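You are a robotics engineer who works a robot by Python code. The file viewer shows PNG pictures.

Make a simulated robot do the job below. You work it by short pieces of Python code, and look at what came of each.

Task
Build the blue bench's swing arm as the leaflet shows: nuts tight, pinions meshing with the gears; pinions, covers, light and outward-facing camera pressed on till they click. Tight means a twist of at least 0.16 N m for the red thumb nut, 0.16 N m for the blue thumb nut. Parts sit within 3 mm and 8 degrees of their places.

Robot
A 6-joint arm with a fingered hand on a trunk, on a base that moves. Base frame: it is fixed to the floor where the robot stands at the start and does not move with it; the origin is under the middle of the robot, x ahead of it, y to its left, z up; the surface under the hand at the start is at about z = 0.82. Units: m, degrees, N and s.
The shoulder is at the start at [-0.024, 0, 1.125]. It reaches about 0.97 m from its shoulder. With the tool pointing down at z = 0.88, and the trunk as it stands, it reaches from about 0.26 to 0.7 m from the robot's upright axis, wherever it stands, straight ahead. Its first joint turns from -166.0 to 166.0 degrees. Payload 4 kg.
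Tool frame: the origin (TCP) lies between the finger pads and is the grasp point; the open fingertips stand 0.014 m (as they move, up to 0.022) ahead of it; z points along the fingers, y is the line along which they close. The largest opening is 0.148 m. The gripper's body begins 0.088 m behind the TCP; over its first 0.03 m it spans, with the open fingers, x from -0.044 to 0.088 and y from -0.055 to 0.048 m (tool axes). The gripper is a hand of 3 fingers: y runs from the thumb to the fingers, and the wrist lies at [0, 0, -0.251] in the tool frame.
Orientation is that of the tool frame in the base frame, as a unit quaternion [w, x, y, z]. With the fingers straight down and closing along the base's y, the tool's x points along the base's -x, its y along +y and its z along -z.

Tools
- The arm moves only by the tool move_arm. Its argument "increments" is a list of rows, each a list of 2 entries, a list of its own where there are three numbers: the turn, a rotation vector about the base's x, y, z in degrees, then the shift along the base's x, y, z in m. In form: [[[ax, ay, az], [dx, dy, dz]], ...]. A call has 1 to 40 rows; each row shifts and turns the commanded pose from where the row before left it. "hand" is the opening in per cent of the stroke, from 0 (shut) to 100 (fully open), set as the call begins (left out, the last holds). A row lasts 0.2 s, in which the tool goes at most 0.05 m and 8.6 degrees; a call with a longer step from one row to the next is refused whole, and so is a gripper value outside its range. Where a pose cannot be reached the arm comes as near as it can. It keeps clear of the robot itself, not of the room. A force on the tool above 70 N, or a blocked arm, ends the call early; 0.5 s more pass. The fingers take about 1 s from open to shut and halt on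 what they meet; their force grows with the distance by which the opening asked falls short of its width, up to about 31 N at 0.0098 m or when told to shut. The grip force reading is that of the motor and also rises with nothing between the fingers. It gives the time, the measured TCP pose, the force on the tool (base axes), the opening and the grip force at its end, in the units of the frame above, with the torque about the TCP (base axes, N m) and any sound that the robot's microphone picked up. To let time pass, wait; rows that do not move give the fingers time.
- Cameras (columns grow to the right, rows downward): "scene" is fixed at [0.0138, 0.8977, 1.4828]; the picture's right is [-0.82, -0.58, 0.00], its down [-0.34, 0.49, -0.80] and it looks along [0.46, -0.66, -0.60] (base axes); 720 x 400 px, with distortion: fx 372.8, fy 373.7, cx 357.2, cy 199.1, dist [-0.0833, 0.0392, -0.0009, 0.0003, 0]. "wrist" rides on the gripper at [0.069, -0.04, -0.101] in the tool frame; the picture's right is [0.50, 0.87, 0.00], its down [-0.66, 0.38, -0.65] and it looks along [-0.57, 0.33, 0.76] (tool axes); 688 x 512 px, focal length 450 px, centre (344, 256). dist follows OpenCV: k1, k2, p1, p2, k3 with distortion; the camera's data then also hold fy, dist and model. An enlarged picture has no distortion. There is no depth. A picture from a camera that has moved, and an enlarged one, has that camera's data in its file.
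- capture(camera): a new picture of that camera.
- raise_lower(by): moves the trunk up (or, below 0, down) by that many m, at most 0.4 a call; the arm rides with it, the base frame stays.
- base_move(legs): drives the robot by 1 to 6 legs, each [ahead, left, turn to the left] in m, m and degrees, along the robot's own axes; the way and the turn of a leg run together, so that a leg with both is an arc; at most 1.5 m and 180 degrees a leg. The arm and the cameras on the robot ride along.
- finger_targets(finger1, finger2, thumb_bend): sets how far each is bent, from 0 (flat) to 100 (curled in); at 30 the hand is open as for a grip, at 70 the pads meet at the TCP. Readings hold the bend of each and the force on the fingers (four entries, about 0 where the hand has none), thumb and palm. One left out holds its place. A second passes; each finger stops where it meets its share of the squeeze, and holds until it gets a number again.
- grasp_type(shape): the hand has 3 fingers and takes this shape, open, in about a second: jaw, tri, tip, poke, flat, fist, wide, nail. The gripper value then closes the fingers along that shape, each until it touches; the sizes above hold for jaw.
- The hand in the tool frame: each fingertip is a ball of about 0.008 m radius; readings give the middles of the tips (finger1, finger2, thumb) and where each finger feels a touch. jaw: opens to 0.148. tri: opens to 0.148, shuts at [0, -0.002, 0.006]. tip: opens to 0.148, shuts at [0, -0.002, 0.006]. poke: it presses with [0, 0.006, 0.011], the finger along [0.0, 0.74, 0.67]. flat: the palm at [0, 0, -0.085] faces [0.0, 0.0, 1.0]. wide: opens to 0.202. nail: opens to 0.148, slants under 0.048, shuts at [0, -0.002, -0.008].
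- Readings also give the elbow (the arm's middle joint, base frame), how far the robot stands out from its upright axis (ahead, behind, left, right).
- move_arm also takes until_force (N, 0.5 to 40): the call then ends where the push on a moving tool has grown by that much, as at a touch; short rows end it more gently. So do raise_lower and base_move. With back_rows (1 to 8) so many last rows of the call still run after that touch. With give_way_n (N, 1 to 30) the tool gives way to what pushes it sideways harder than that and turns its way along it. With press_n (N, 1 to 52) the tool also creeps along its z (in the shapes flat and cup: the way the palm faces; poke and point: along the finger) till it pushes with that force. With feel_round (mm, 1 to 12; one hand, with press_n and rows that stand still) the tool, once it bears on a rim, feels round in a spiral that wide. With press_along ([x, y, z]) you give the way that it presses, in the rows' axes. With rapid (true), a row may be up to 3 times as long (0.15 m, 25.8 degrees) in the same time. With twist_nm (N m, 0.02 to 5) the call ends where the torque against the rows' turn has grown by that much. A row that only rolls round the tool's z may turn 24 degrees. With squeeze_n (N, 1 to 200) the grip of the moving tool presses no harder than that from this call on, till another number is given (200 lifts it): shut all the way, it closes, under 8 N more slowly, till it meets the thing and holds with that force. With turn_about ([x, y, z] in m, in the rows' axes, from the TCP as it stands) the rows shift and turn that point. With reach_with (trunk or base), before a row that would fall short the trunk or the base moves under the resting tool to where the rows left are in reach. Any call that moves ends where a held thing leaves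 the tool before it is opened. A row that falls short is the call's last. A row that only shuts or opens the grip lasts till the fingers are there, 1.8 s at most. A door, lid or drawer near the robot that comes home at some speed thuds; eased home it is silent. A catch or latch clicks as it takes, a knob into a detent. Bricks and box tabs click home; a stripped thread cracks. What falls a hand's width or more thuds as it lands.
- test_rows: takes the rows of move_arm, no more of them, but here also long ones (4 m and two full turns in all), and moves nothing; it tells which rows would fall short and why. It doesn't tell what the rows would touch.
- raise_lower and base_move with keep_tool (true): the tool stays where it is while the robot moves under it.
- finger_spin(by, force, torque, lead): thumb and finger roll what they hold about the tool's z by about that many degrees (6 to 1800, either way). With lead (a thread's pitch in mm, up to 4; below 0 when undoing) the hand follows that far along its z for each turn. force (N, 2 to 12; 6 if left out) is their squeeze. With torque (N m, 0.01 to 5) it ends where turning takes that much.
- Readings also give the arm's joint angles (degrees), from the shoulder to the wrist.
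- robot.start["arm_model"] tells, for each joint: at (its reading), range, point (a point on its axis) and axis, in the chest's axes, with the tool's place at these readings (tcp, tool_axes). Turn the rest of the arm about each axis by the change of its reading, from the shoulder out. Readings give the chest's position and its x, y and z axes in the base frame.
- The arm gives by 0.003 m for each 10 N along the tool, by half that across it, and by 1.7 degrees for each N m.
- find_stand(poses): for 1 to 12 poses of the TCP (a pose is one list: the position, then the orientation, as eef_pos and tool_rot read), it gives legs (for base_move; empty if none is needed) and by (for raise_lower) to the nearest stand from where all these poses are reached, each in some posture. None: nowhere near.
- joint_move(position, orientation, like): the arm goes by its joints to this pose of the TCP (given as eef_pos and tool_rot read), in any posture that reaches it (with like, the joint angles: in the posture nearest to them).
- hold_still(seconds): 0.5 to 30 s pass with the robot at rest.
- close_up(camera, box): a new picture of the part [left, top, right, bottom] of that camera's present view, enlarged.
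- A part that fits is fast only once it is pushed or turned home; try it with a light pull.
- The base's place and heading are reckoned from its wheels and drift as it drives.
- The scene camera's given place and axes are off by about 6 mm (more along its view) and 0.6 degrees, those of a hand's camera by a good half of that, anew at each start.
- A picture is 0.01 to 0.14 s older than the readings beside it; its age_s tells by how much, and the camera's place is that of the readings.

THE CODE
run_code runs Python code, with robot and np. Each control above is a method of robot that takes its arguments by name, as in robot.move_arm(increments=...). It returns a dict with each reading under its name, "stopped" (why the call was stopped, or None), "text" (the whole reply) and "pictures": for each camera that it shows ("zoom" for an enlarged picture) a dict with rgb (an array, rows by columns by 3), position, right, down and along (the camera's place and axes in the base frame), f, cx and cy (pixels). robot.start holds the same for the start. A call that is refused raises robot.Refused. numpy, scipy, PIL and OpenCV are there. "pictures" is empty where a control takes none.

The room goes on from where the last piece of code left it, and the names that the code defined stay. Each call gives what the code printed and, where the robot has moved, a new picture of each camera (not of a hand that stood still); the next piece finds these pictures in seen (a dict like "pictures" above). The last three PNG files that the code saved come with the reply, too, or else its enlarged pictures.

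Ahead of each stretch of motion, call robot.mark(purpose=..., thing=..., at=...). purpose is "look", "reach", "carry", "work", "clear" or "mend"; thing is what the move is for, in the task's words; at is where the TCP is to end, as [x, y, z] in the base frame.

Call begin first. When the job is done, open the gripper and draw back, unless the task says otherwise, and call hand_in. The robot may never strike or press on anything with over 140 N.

Request:
begin()

```text
The code runs in /workdir/runs/start0.
t: 0.0
eef_pos: [0.3348, 0.0832, 1.1731]
tool_rot: [0.0, 0.0, 1.0, 0.0]
wrist_force: [0.6, 0.1, 0.0]
moment: [0.0, 0.02, 0.02]
opening: 0.1478
gripper_force: 0.1
shape: jaw
bend: [30.0, 30.0, 30.0]
finger forces: [0.0, 0.0, 0.0, 0.0, 0.0, 0.1]
fingertips: [[0.0714, 0.0405, 0.0056], [-0.0708, 0.0408, 0.0053], [0.0005, -0.0811, 0.0052]]
joint angles: [-14.6, -8.6, 0.0, 110.2, -2.0, 71.0, -74.8]
elbow: [0.0088, -0.004, 1.4987]
trunk travel left (down, up): [-0.275, 0.042]
robot x, y, heading: [-0.0034, 0.0029, 0.1]
stands out: [0.418, 0.278, 0.335, 0.26]
chest position: [-0.0542, -0.0002, 1.1284]
chest axes: [[0.9912, 0.0, -0.1322], [0.0, 1.0, 0.0], [0.1322, 0.0, 0.9912]]
at 0 s; pictures: scene, wrist
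```

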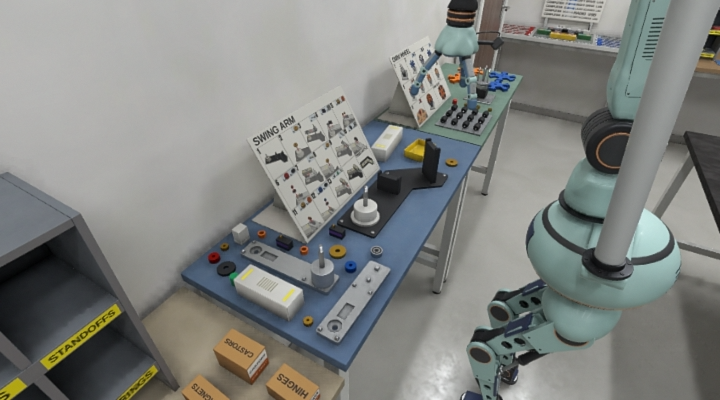

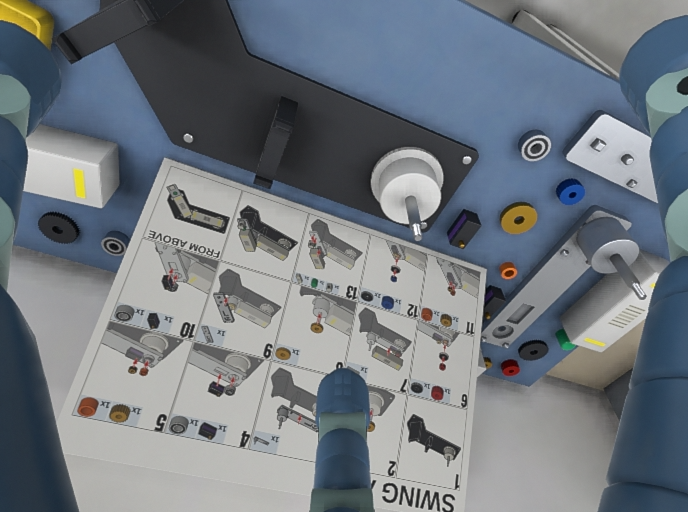

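```python
import numpy as np, cv2
from PIL import Image
print(robot.start.keys())
for k,v in robot.start['pictures'].items():
    print(k,{a:b for a,b in v.items() if a!='rgb'})
print(robot.start['arm_model'])
def save(p,name):
    Image.fromarray(np.asarray(p['rgb']).astype(np.uint8)).save(name)
r=robot.close_up(camera='scene',box=[240,80,390,250])
print(r['text'])
z=r['pictures']['zoom'];print(z['rgb'].shape,{a:b for a,b in z.items() if a!='rgb'})
save(z,'a.png')
r=robot.close_up(camera='wrist',box=[60,150,500,512])
z=r['pictures']['zoom'];print(z['rgb'].shape)
Image.fromarray(z['rgb'][::-1,::-1]).save('b.png')
```

```text
dict_keys(['stopped', 'text', 't', 'eef_pos', 'tool_rot', 'wrist_force', 'moment', 'opening', 'gripper_force', 'shape', 'bend', 'finger forces', 'fingertips', 'joint angles', 'elbow', 'trunk travel left (down, up)', 'robot x, y, heading', 'stands out', 'chest position', 'chest axes', 'pictures', 'arm_model'])
scene {'position': array([0.0138, 0.8977, 1.4828]), 'right': array([-0.8164, -0.5775,  0.    ]), 'down': array([-0.3447,  0.4874, -0.8023]), 'along': array([ 0.4633, -0.655 , -0.597 ]), 'f': 372.8, 'cx': 357.2, 'cy': 199.1, 'fy': 373.7, 'dist': array([-0.0833,  0.0392, -0.0009,  0.0003,  0.    ]), 'model': 'radial', 'age_s': 0.089}
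wrist {'position': array([0.266 , 0.0424, 1.2722]), 'right': array([-4.998e-01,  8.662e-01,  7.000e-04]), 'down': array([0.6549, 0.3773, 0.6548]), 'along': array([ 0.5669,  0.3277, -0.7558]), 'f': 449.8, 'cx': 344.0, 'cy': 256.0, 'age_s': 0.044}
{'at': [-14.62, -8.58, 0.0, 110.22, -2.03, 71.0, -74.84], 'range': [[-164.0, 164.0], [-84.0, 118.0], [0.0, 0.0], [2.0, 147.0], [-164.0, 164.0], [-115.0, 115.0], [-172.0, 172.0]], 'point': [[0.03, 0.0, -0.1675], [0.03, 0.0, 0.0], [0.0138, -0.0042, 0.1111], [0.0123, -0.0046, 0.3759], [0.1245, 0.0247, 0.3908], [0.3473, 0.0828, 0.3434], [0.3565, 0.0828, 0.274]], 'axis': [[0.0, 0.0, -1.0], [-0.2524, 0.9676, 0.0], [0.0, 0.0, 0.0], [-0.2524, 0.9676, 0.0], [0.9477, 0.2472, -0.2018], [-0.2591, 0.9652, -0.0347], [0.1325, 0.0, -0.9912]], 'slides': [False, False, False, False, False, False, False], 'tcp': [0.3805, 0.0827, 0.0949], 'tool_axes': [[-0.9912, 0.0001, -0.1325], [0.0001, 1.0, 0.0], [0.1325, 0.0, -0.9912]]}
2.32 times; it has an f, cx and cy of its own
(399, 720, 3) {'position': array([0.0138, 0.8977, 1.4828]), 'right': array([-0.8164, -0.5775,  0.    ]), 'down': array([-0.3447,  0.4874, -0.8023]), 'along': array([ 0.4633, -0.655 , -0.597 ]), 'f': 864.4, 'cx': 459.5, 'cy': 279.4, 'age_s': 0.089}
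(512, 688, 3)
at 0 s; pictures: a.png, b.png
```

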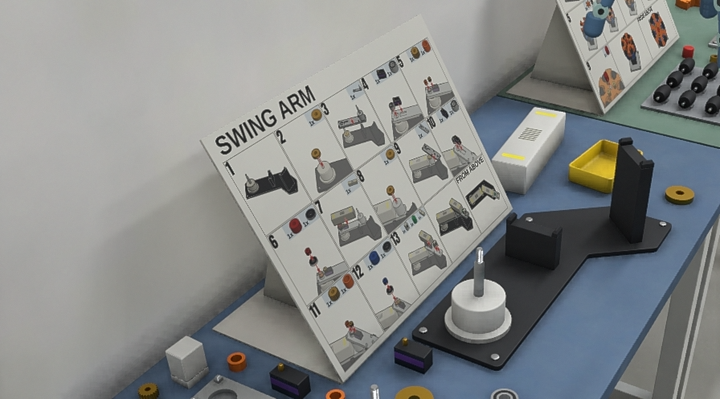

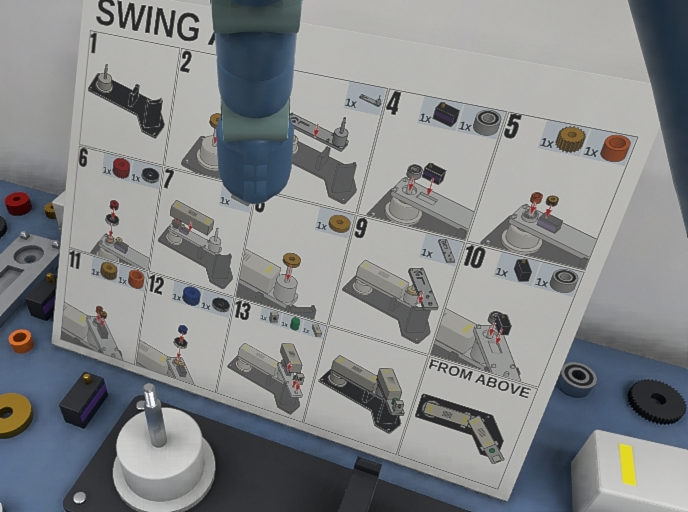

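```python
def zoom(cam,box,name=None,flip=False,scale=1):
    r=robot.close_up(camera=cam,box=list(map(int,box)))
    z=r['pictures']['zoom']
    if name:
        im=z['rgb'][::-1,::-1] if flip else z['rgb']
        im=Image.fromarray(np.ascontiguousarray(im))
        if scale!=1: im=im.resize((int(im.width*scale),int(im.height*scale)),Image.LANCZOS)
        im.save(name)
    return z
zoom('wrist',[330,360,490,480],'a.png',True,1.5)
zoom('wrist',[170,340,330,460],'b.png',True,1.5)
zoom('wrist',[60,315,220,435],'c.png',True,1.5)
```

```text
at 0 s; pictures: a.png, b.png, c.png
```

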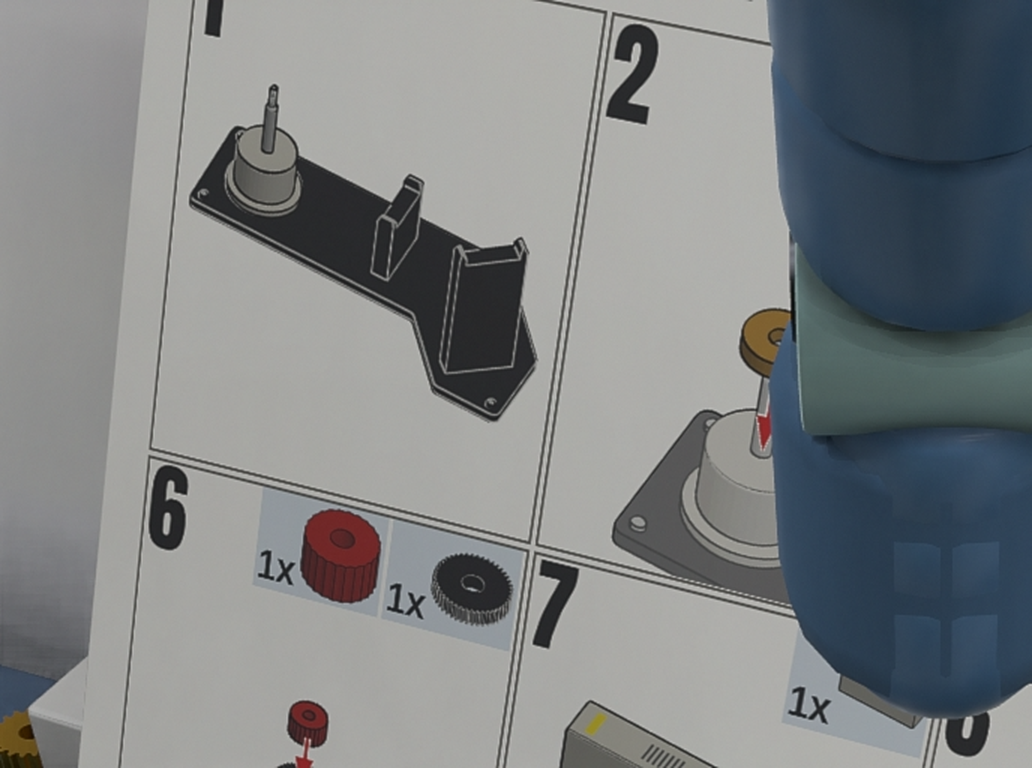

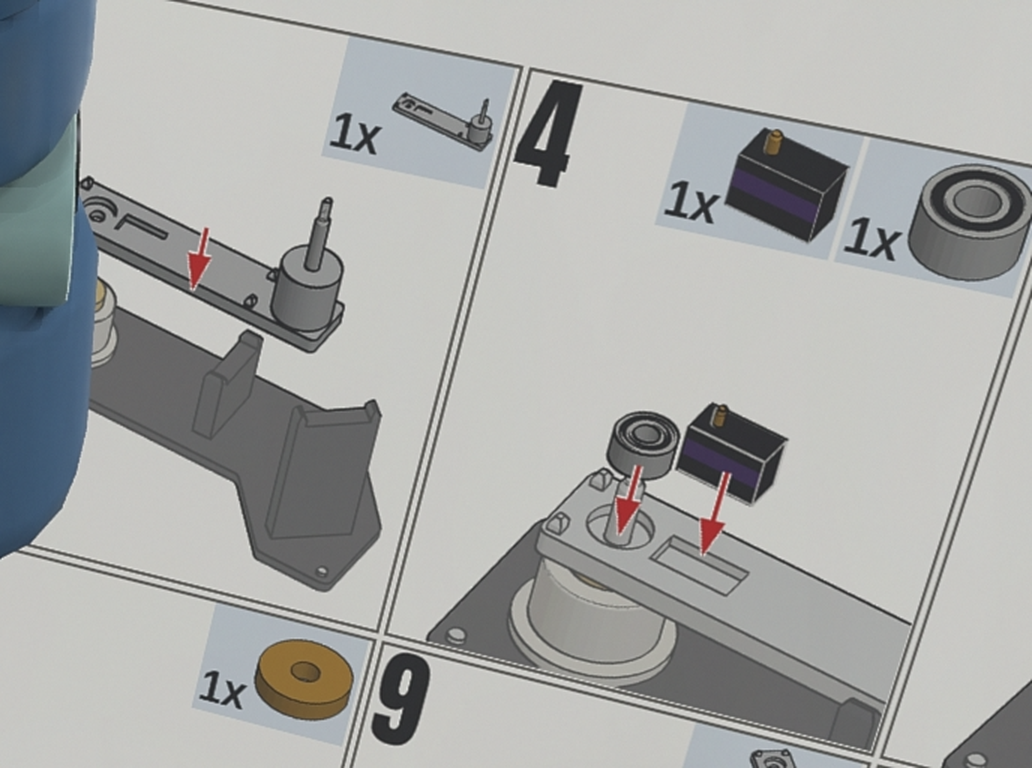

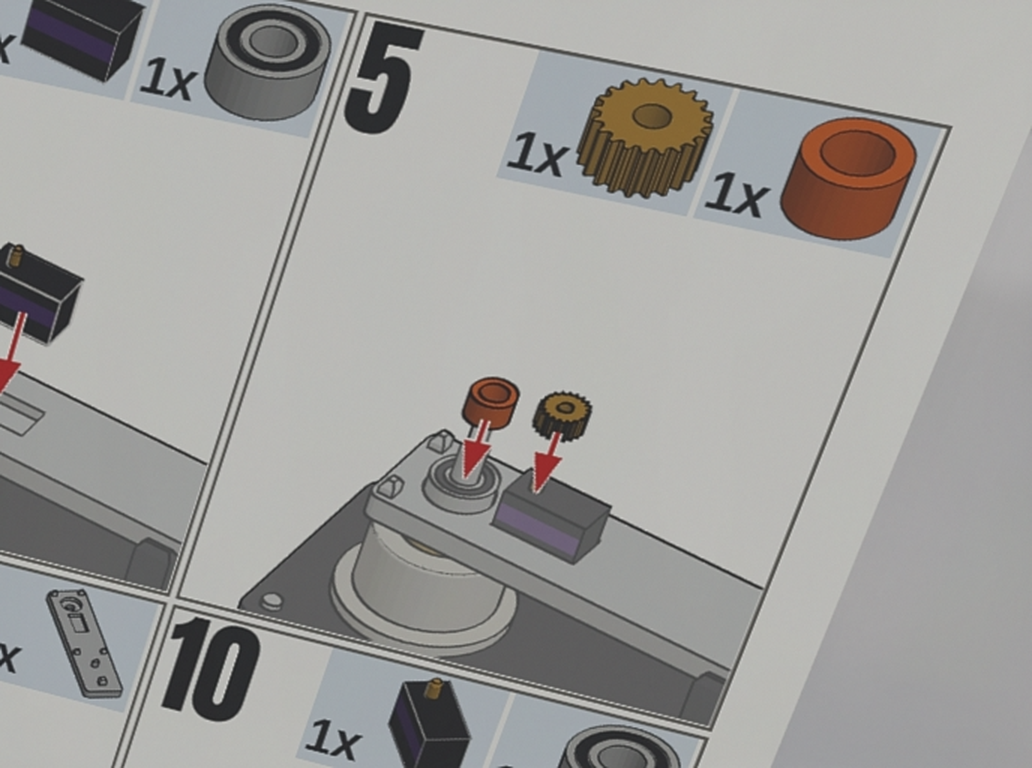

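```python
zoom('wrist',[345,295,495,410],'a.png',True,1.5)
zoom('wrist',[200,260,360,375],'b.png',True,1.5)
zoom('wrist',[100,230,260,350],'c.png',True,1.5)
```

```text
at 0 s; pictures: a.png, b.png, c.png
```

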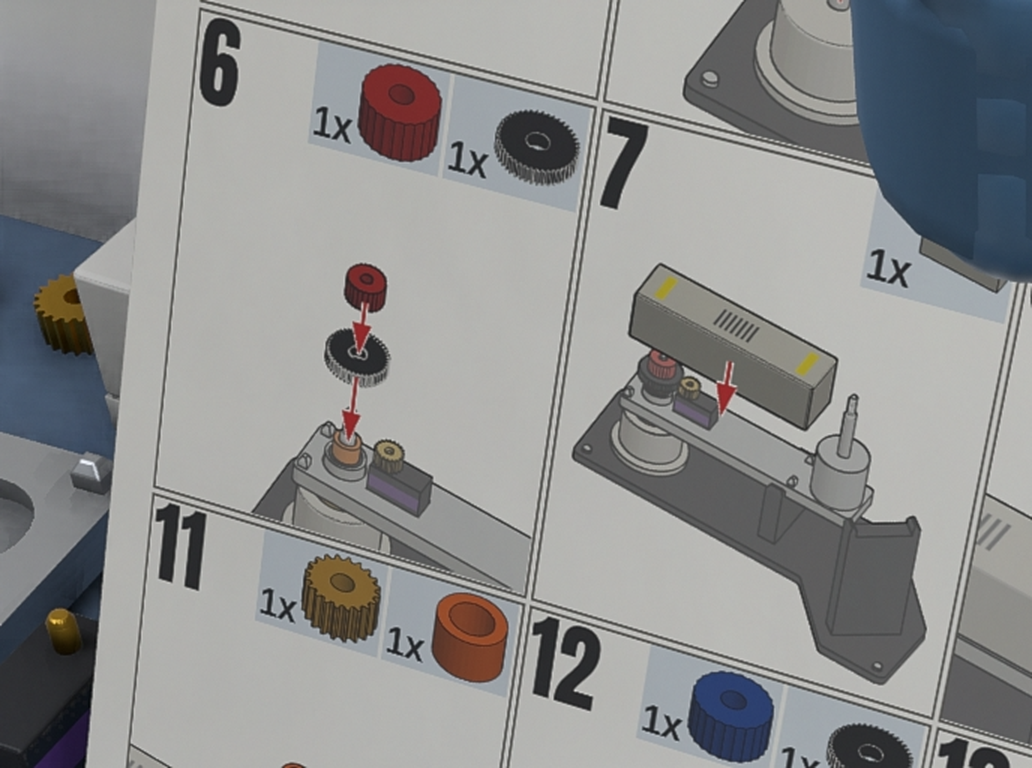

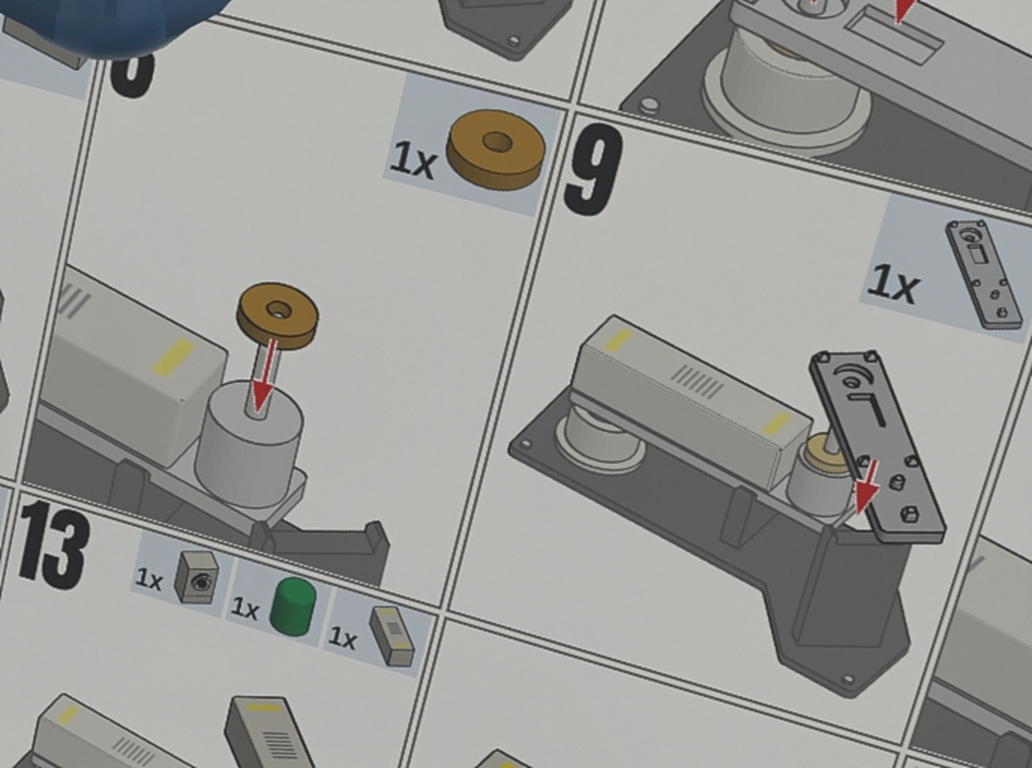

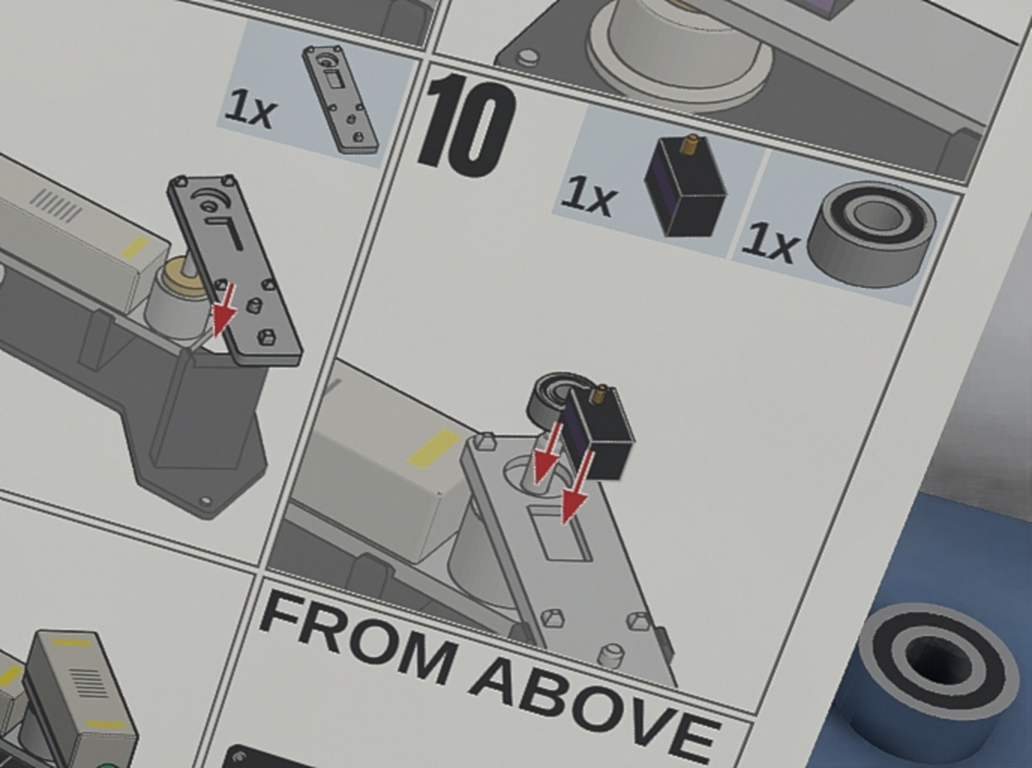

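```python
zoom('wrist',[355,230,495,335],'a.png',True,1.5)
zoom('wrist',[260,205,380,300],'b.png',True,1.5)
zoom('wrist',[140,160,310,290],'c.png',True,1.5)
```

```text
at 0 s; pictures: a.png, b.png, c.png
```

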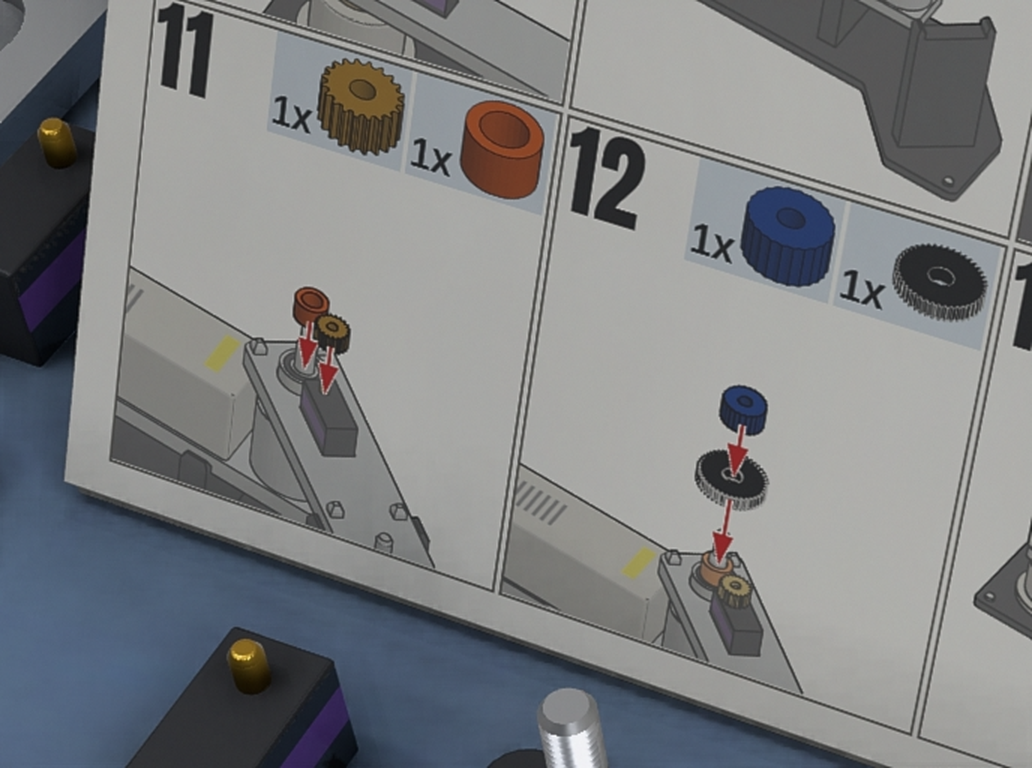

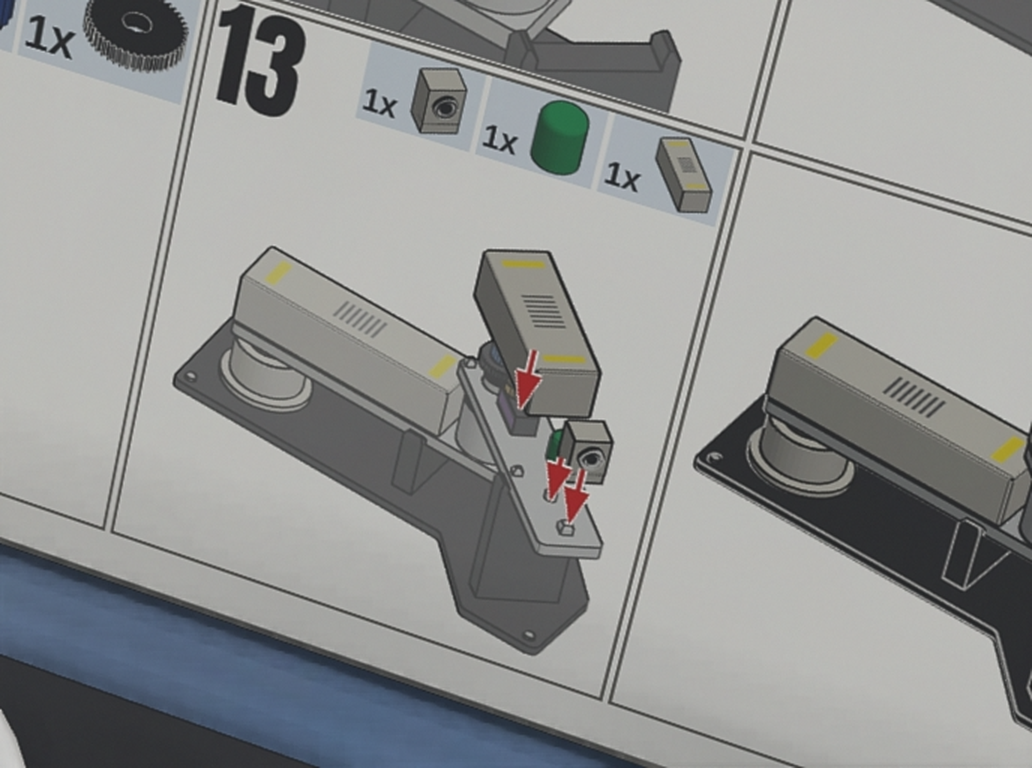

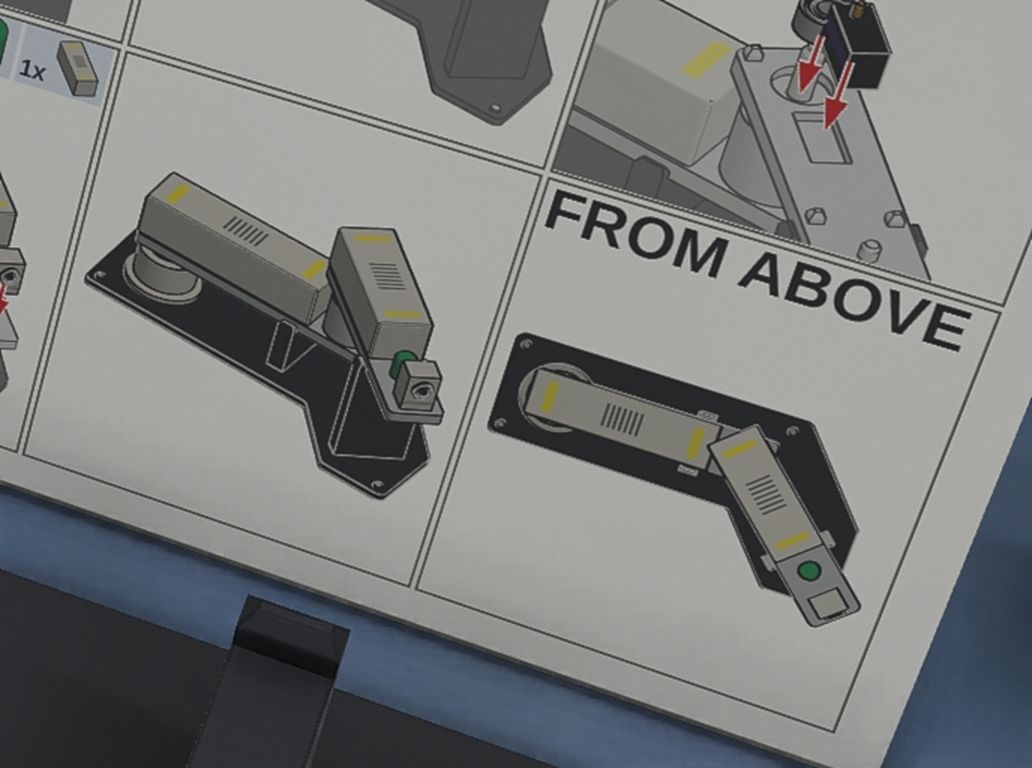

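```python
zA=zoom('scene',[180,205,400,345],'a.png',False,1.8)
zB=zoom('scene',[320,115,480,245],'b.png',False,1.8)
zoom('scene',[280,110,330,160],'c.png',False,1.5)
```

```text
at 0 s; pictures: a.png, b.png, c.png
```

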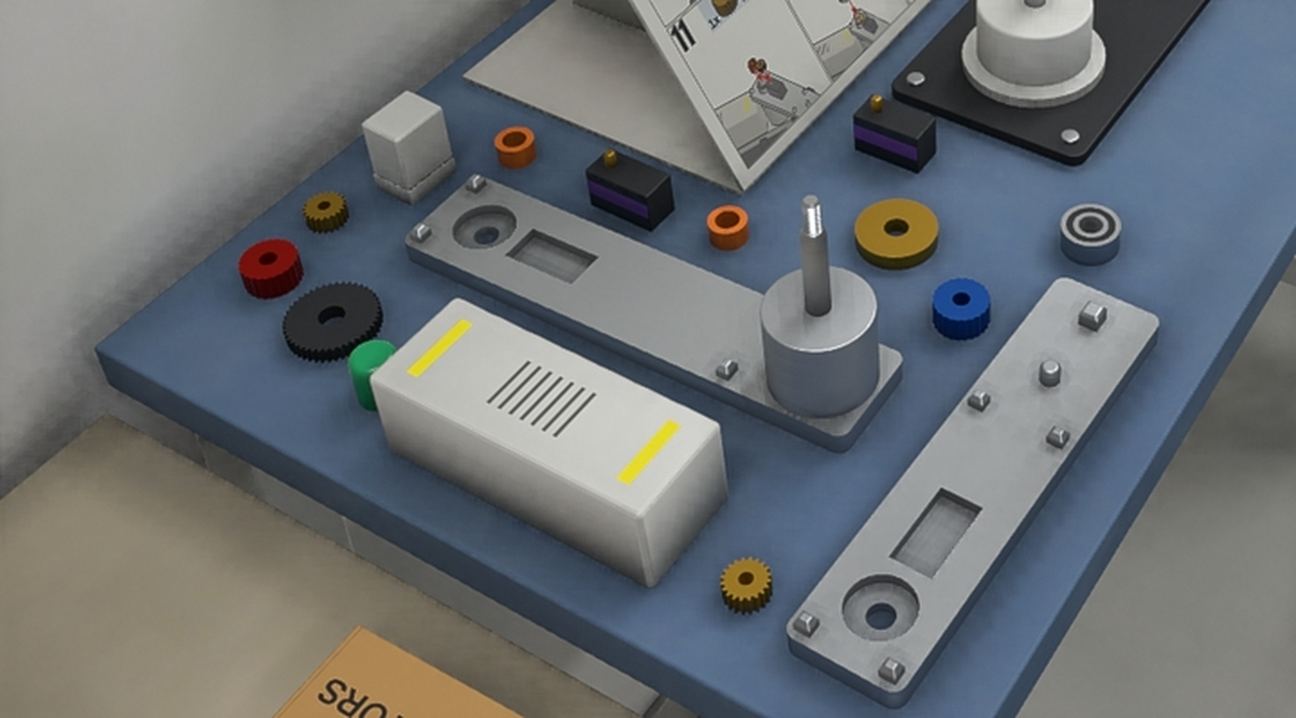

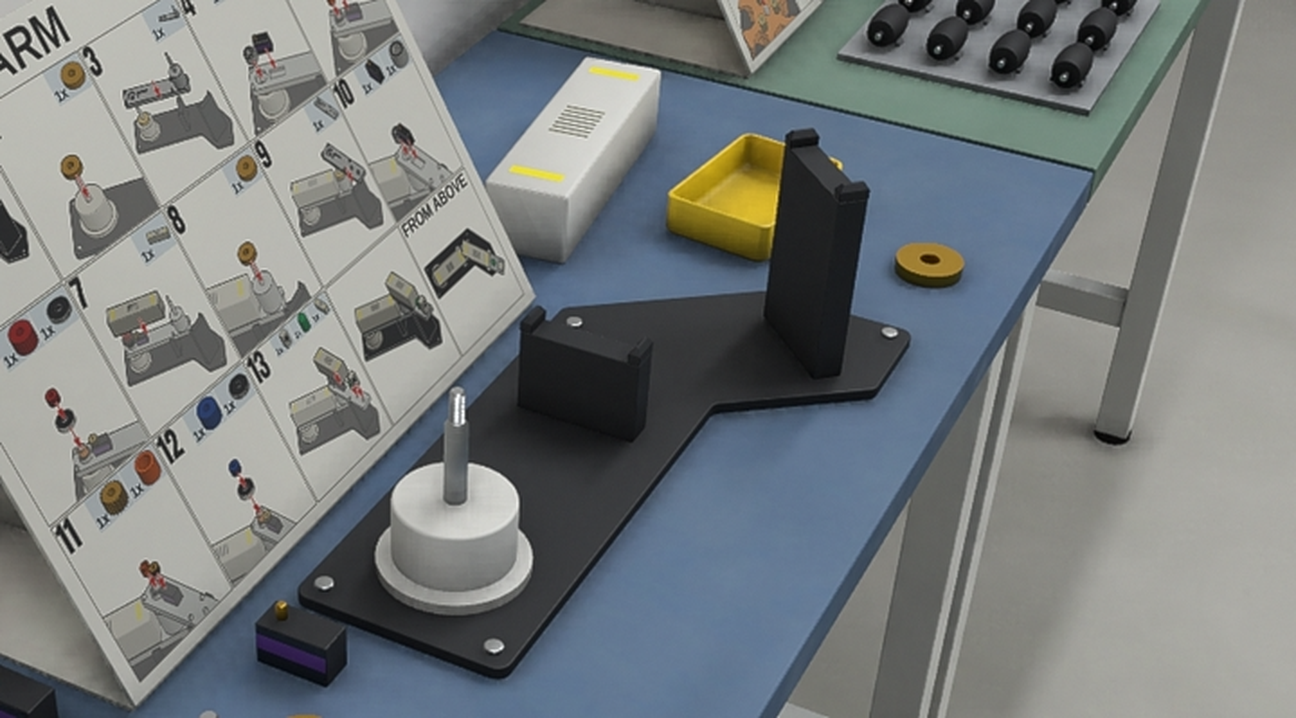

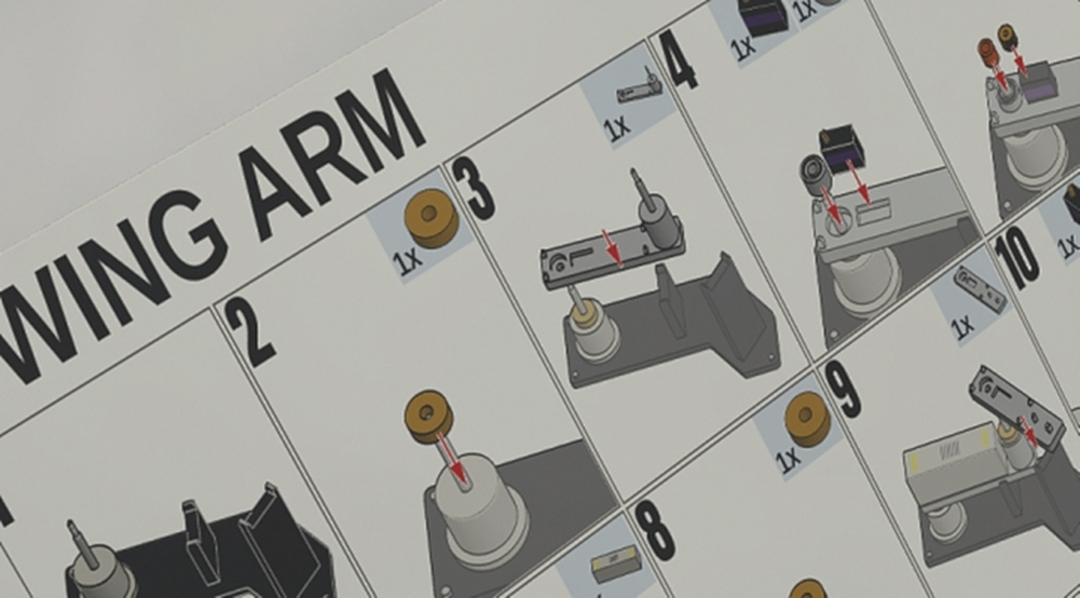

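```python
zoom('wrist',[430,90,688,283],'a.png',False,1.6)
zoom('wrist',[450,220,688,400],'b.png',False,1.6)
zoom('wrist',[0,0,330,280],'c.png',False,1.6)
```

```text
at 0 s; pictures: a.png, b.png, c.png
```

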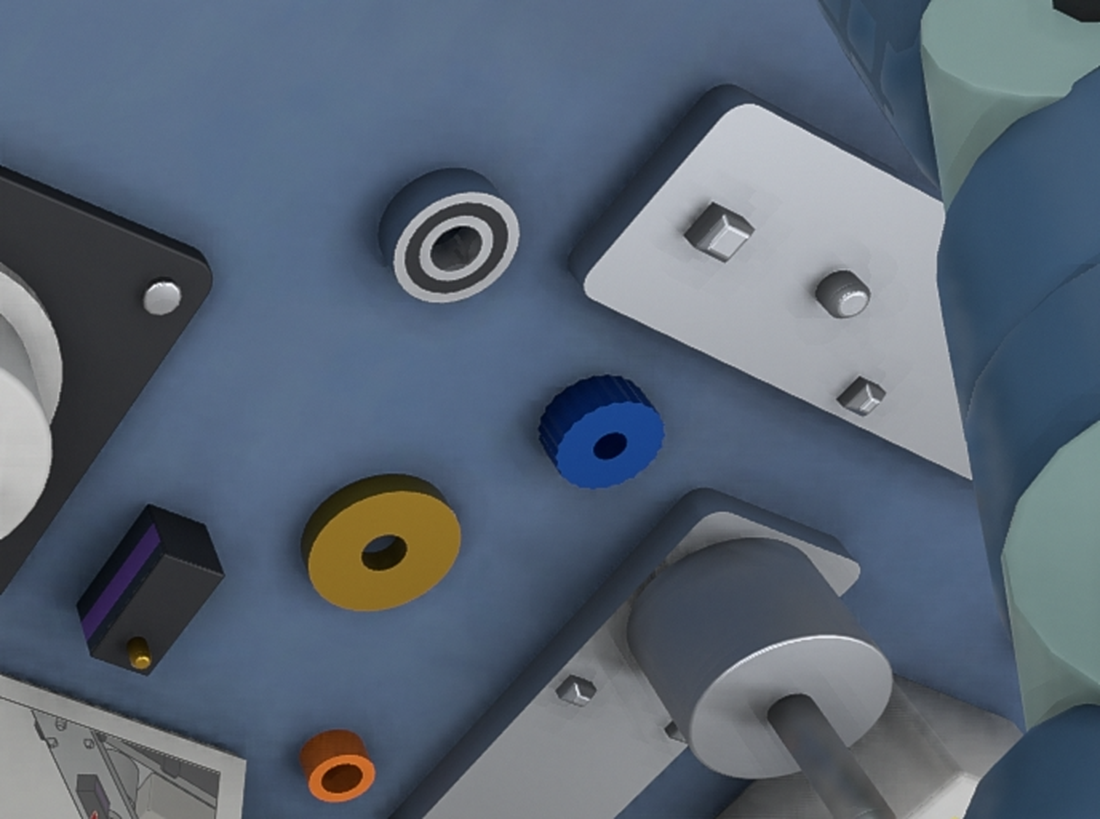

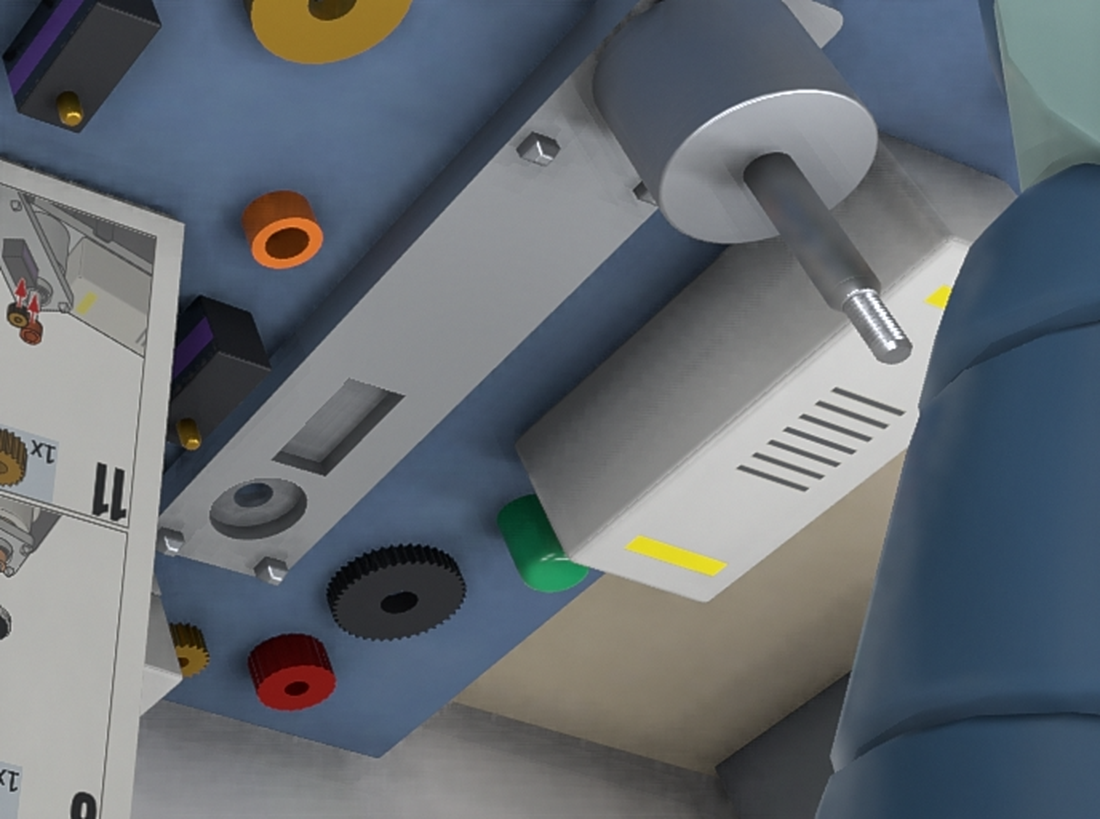

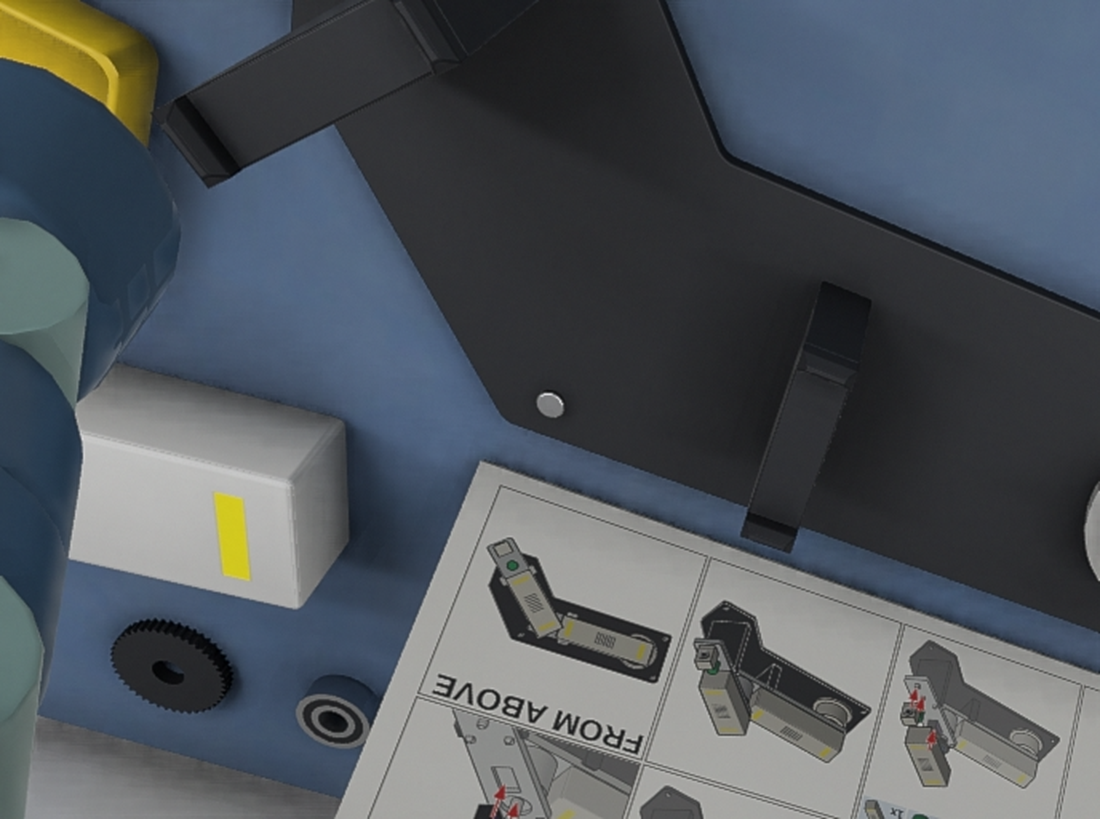

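```python
import time, pickle, os
print(os.getcwd())
from scipy.spatial.transform import Rotation as Rot
from scipy.optimize import least_squares
def cam(z):
    return dict(p=np.array(z['position'],float),R=np.array([z['right'],z['down'],z['along']],float),f=float(z['f']),cx=float(z['cx']),cy=float(z['cy']),rgb=z['rgb'])
def ray(c,u,v):
    d=np.array([(u-c['cx'])/c['f'],(v-c['cy'])/c['f'],1.0])@c['R']
    return d/np.linalg.norm(d)
def proj(c,P):
    q=(np.asarray(P,float)-c['p'])@c['R'].T
    return np.stack([c['cx']+c['f']*q[...,0]/q[...,2],c['cy']+c['f']*q[...,1]/q[...,2]],-1)
def onz(c,u,v,z):
    d=ray(c,u,v);return c['p']+d*(z-c['p'][2])/d[2]
def tri(obs):
    A=np.zeros((3,3));b=np.zeros(3)
    for c,u,v in obs:
        d=ray(c,u,v);M=np.eye(3)-np.outer(d,d);A+=M;b+=M@c['p']
    P=np.linalg.solve(A,b)
    e=[np.linalg.norm(np.cross(P-c['p'],ray(c,u,v))) for c,u,v in obs]
    return P,np.array(e)
def mosaic(camn,box=None,K=4):
    W,H=(688,512) if camn=='wrist' else (720,400)
    if box is None: box=[0,0,W,H]
    tw,th=W/K,H/K
    nx=max(1,int(np.ceil((box[2]-box[0]-tw)/(tw*0.9)))+1);ny=max(1,int(np.ceil((box[3]-box[1]-th)/(th*0.9)))+1)
    tiles=[]
    for y in np.linspace(box[1],max(box[1],box[3]-th),ny):
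        for x in np.linspace(box[0],max(box[0],box[2]-tw),nx):
            x=min(x,W-tw);y=min(y,H-th)
            tiles.append(cam(robot.close_up(camera=camn,box=[int(x),int(y),int(x+tw),int(y+th)])['pictures']['zoom']))
    f=tiles[0]['f']
    ext=np.array([[(-t['cx'])/t['f'],(-t['cy'])/t['f'],(t['rgb'].shape[1]-t['cx'])/t['f'],(t['rgb'].shape[0]-t['cy'])/t['f']] for t in tiles])
    x0,y0=ext[:,0].min(),ext[:,1].min();x1,y1=ext[:,2].max(),ext[:,3].max()
    cx,cy=-x0*f,-y0*f;Wm,Hm=int((x1-x0)*f),int((y1-y0)*f)
    out=np.zeros((Hm,Wm,3),np.uint8)
    for t in tiles:
        s=f/t['f'];M=np.array([[s,0,cx-s*t['cx']+0.5*s-0.5],[0,s,cy-s*t['cy']+0.5*s-0.5]])
        im=cv2.warpAffine(np.ascontiguousarray(t['rgb']),M,(Wm,Hm),flags=cv2.INTER_LINEAR)
        m=np.zeros(t['rgb'].shape[:2],np.uint8);m[1:-1,1:-1]=255
        m=cv2.warpAffine(m,M,(Wm,Hm),flags=cv2.INTER_NEAREST)>0
        out[m]=im[m]
    return dict(p=tiles[0]['p'],R=tiles[0]['R'],f=f,cx=cx,cy=cy,rgb=out)
t0=time.time()
W0=mosaic('wrist',None,4);print(time.time()-t0,W0['rgb'].shape)
S0=mosaic('scene',[170,100,490,380],6);print(time.time()-t0,S0['rgb'].shape)
def ortho(c,x0,x1,y0,y1,z,res=0.001,grid=0.05,name=None):
    # picture: up = +x, left = +y
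    xs=np.arange(x1,x0,-res);ys=np.arange(y1,y0,-res)
    X,Y=np.meshgrid(xs,ys,indexing='ij')
    uv=proj(c,np.stack([X,Y,np.full_like(X,z)],-1)).astype(np.float32)-0.5
    src=np.ascontiguousarray(c['rgb'])
    im=cv2.remap(src,uv[...,0],uv[...,1],cv2.INTER_LINEAR)
    if grid:
        ov=im.copy()
        for gx in np.arange(np.ceil(x0/grid)*grid,x1,grid):
            r=int(round((x1-gx)/res));cv2.line(ov,(0,r),(im.shape[1],r),(255,255,255),1)
        for gy in np.arange(np.ceil(y0/grid)*grid,y1,grid):
            q=int(round((y1-gy)/res));cv2.line(ov,(q,0),(q,im.shape[0]),(255,255,255),1)
        im=cv2.addWeighted(ov,0.3,im,0.7,0)
        for gx in np.arange(np.ceil(x0/grid)*grid,x1,grid):
            r=int(round((x1-gx)/res));cv2.putText(im,'%.3f'%gx,(2,r-2),0,0.4,(255,255,0),1)
        for gy in np.arange(np.ceil(y0/grid)*grid,y1,grid):
            q=int(round((y1-gy)/res));cv2.putText(im,'%.3f'%gy,(q+2,12),0,0.4,(255,255,0),1)
    if name: Image.fromarray(im).save(name)
    return im
ortho(S0,0.2,0.8,-0.55,0.65,0.82,0.001,name='a.png')
ortho(W0,0.2,0.8,-0.55,0.65,0.82,0.001,name='b.png')
```

```text
/workdir/runs/start0
33.123533725738525 (2047, 2752, 3)
52.717145919799805 (1670, 1937, 3)
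at 0 s; pictures: a.png, b.png
```

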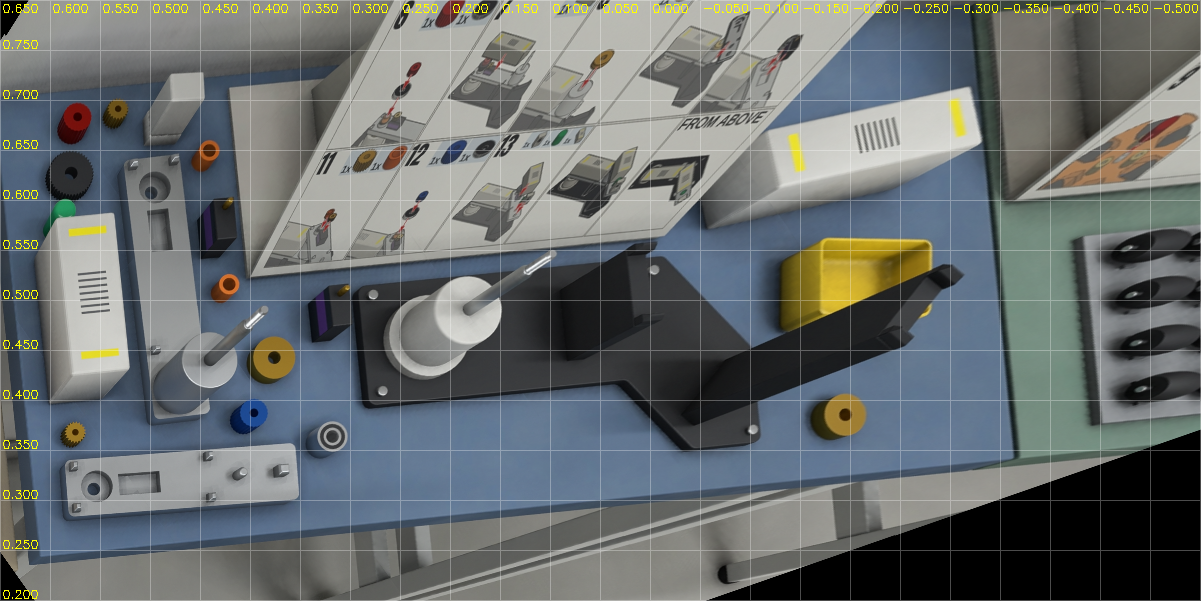

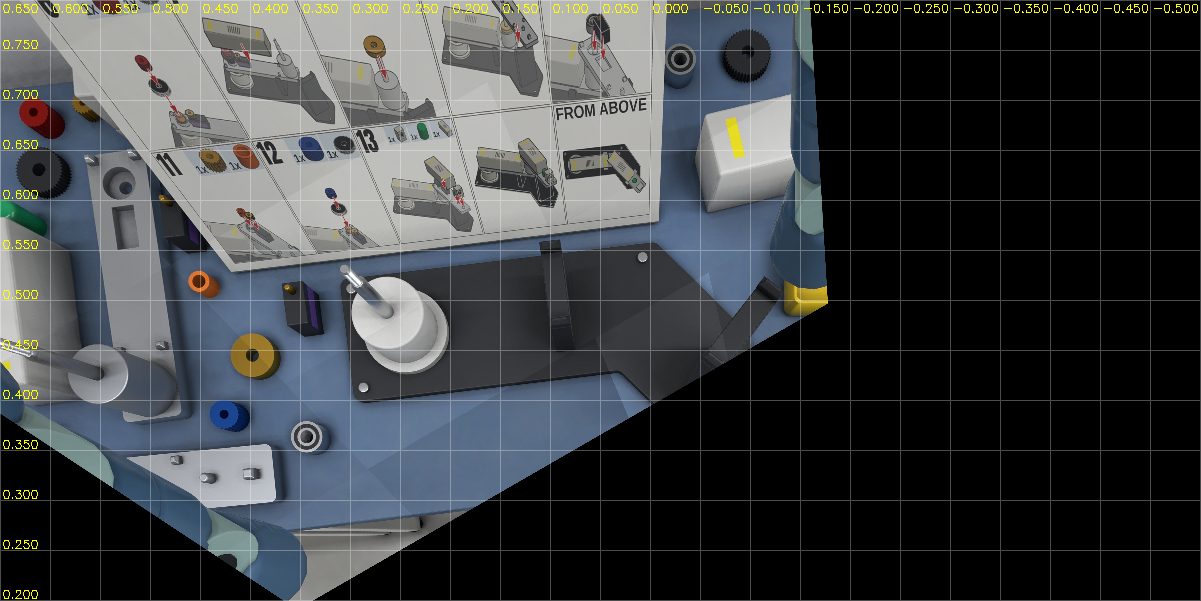

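```python
zH=cam(zoom('scene',[395,0,515,120],'a.png',False,1.8))
zoom('scene',[440,150,720,400],'b.png',False,1.5)
print(proj(zH,robot.start['eef_pos'])*1.8)
```

```text
[586.50817254 533.02069959]
at 0 s; pictures: a.png, b.png
```

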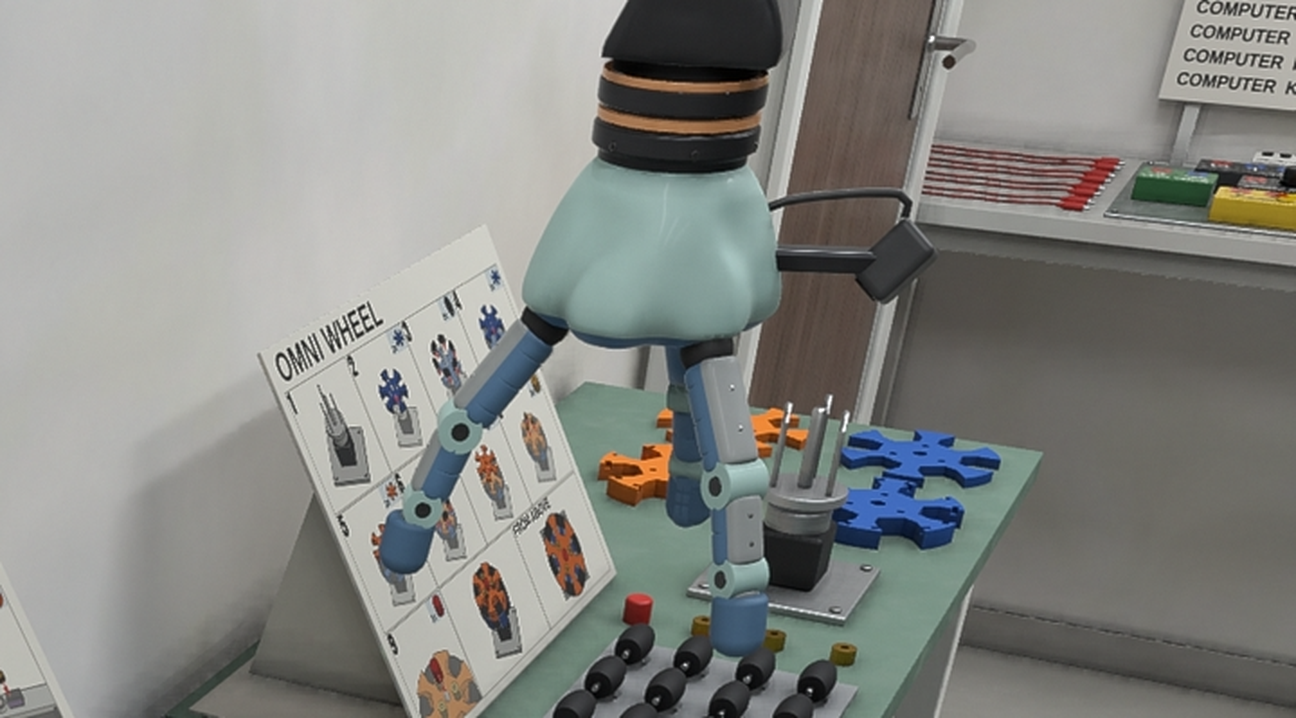

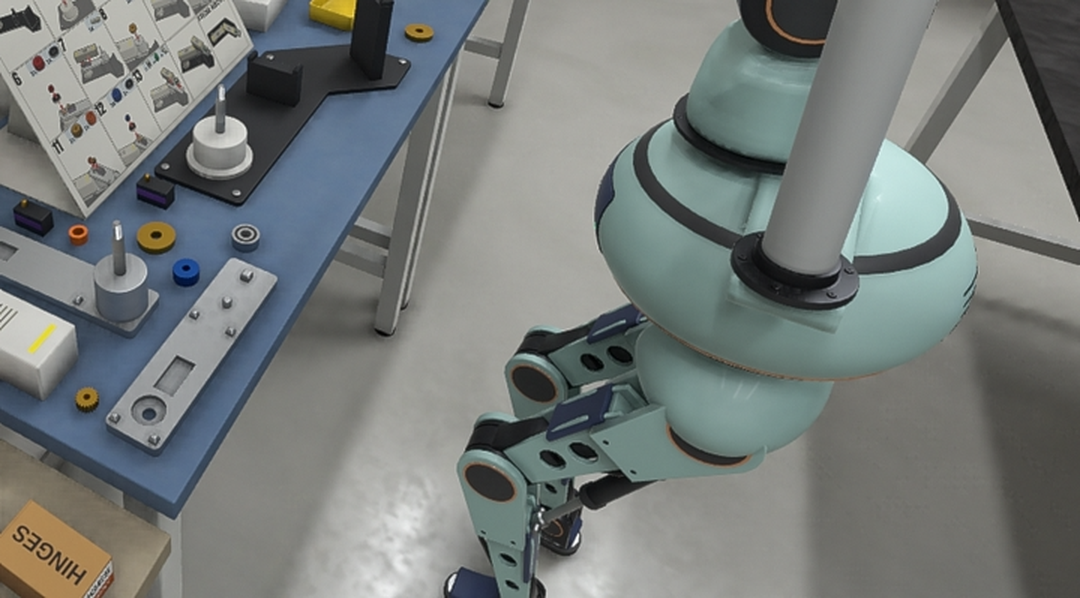

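```python
ortho(S0,0.27,0.72,0.28,0.63,0.835,0.0004,name='a.png')
ortho(W0,0.27,0.72,0.28,0.63,0.835,0.0004,name='b.png')
```

```text
at 0 s; pictures: a.png, b.png
```

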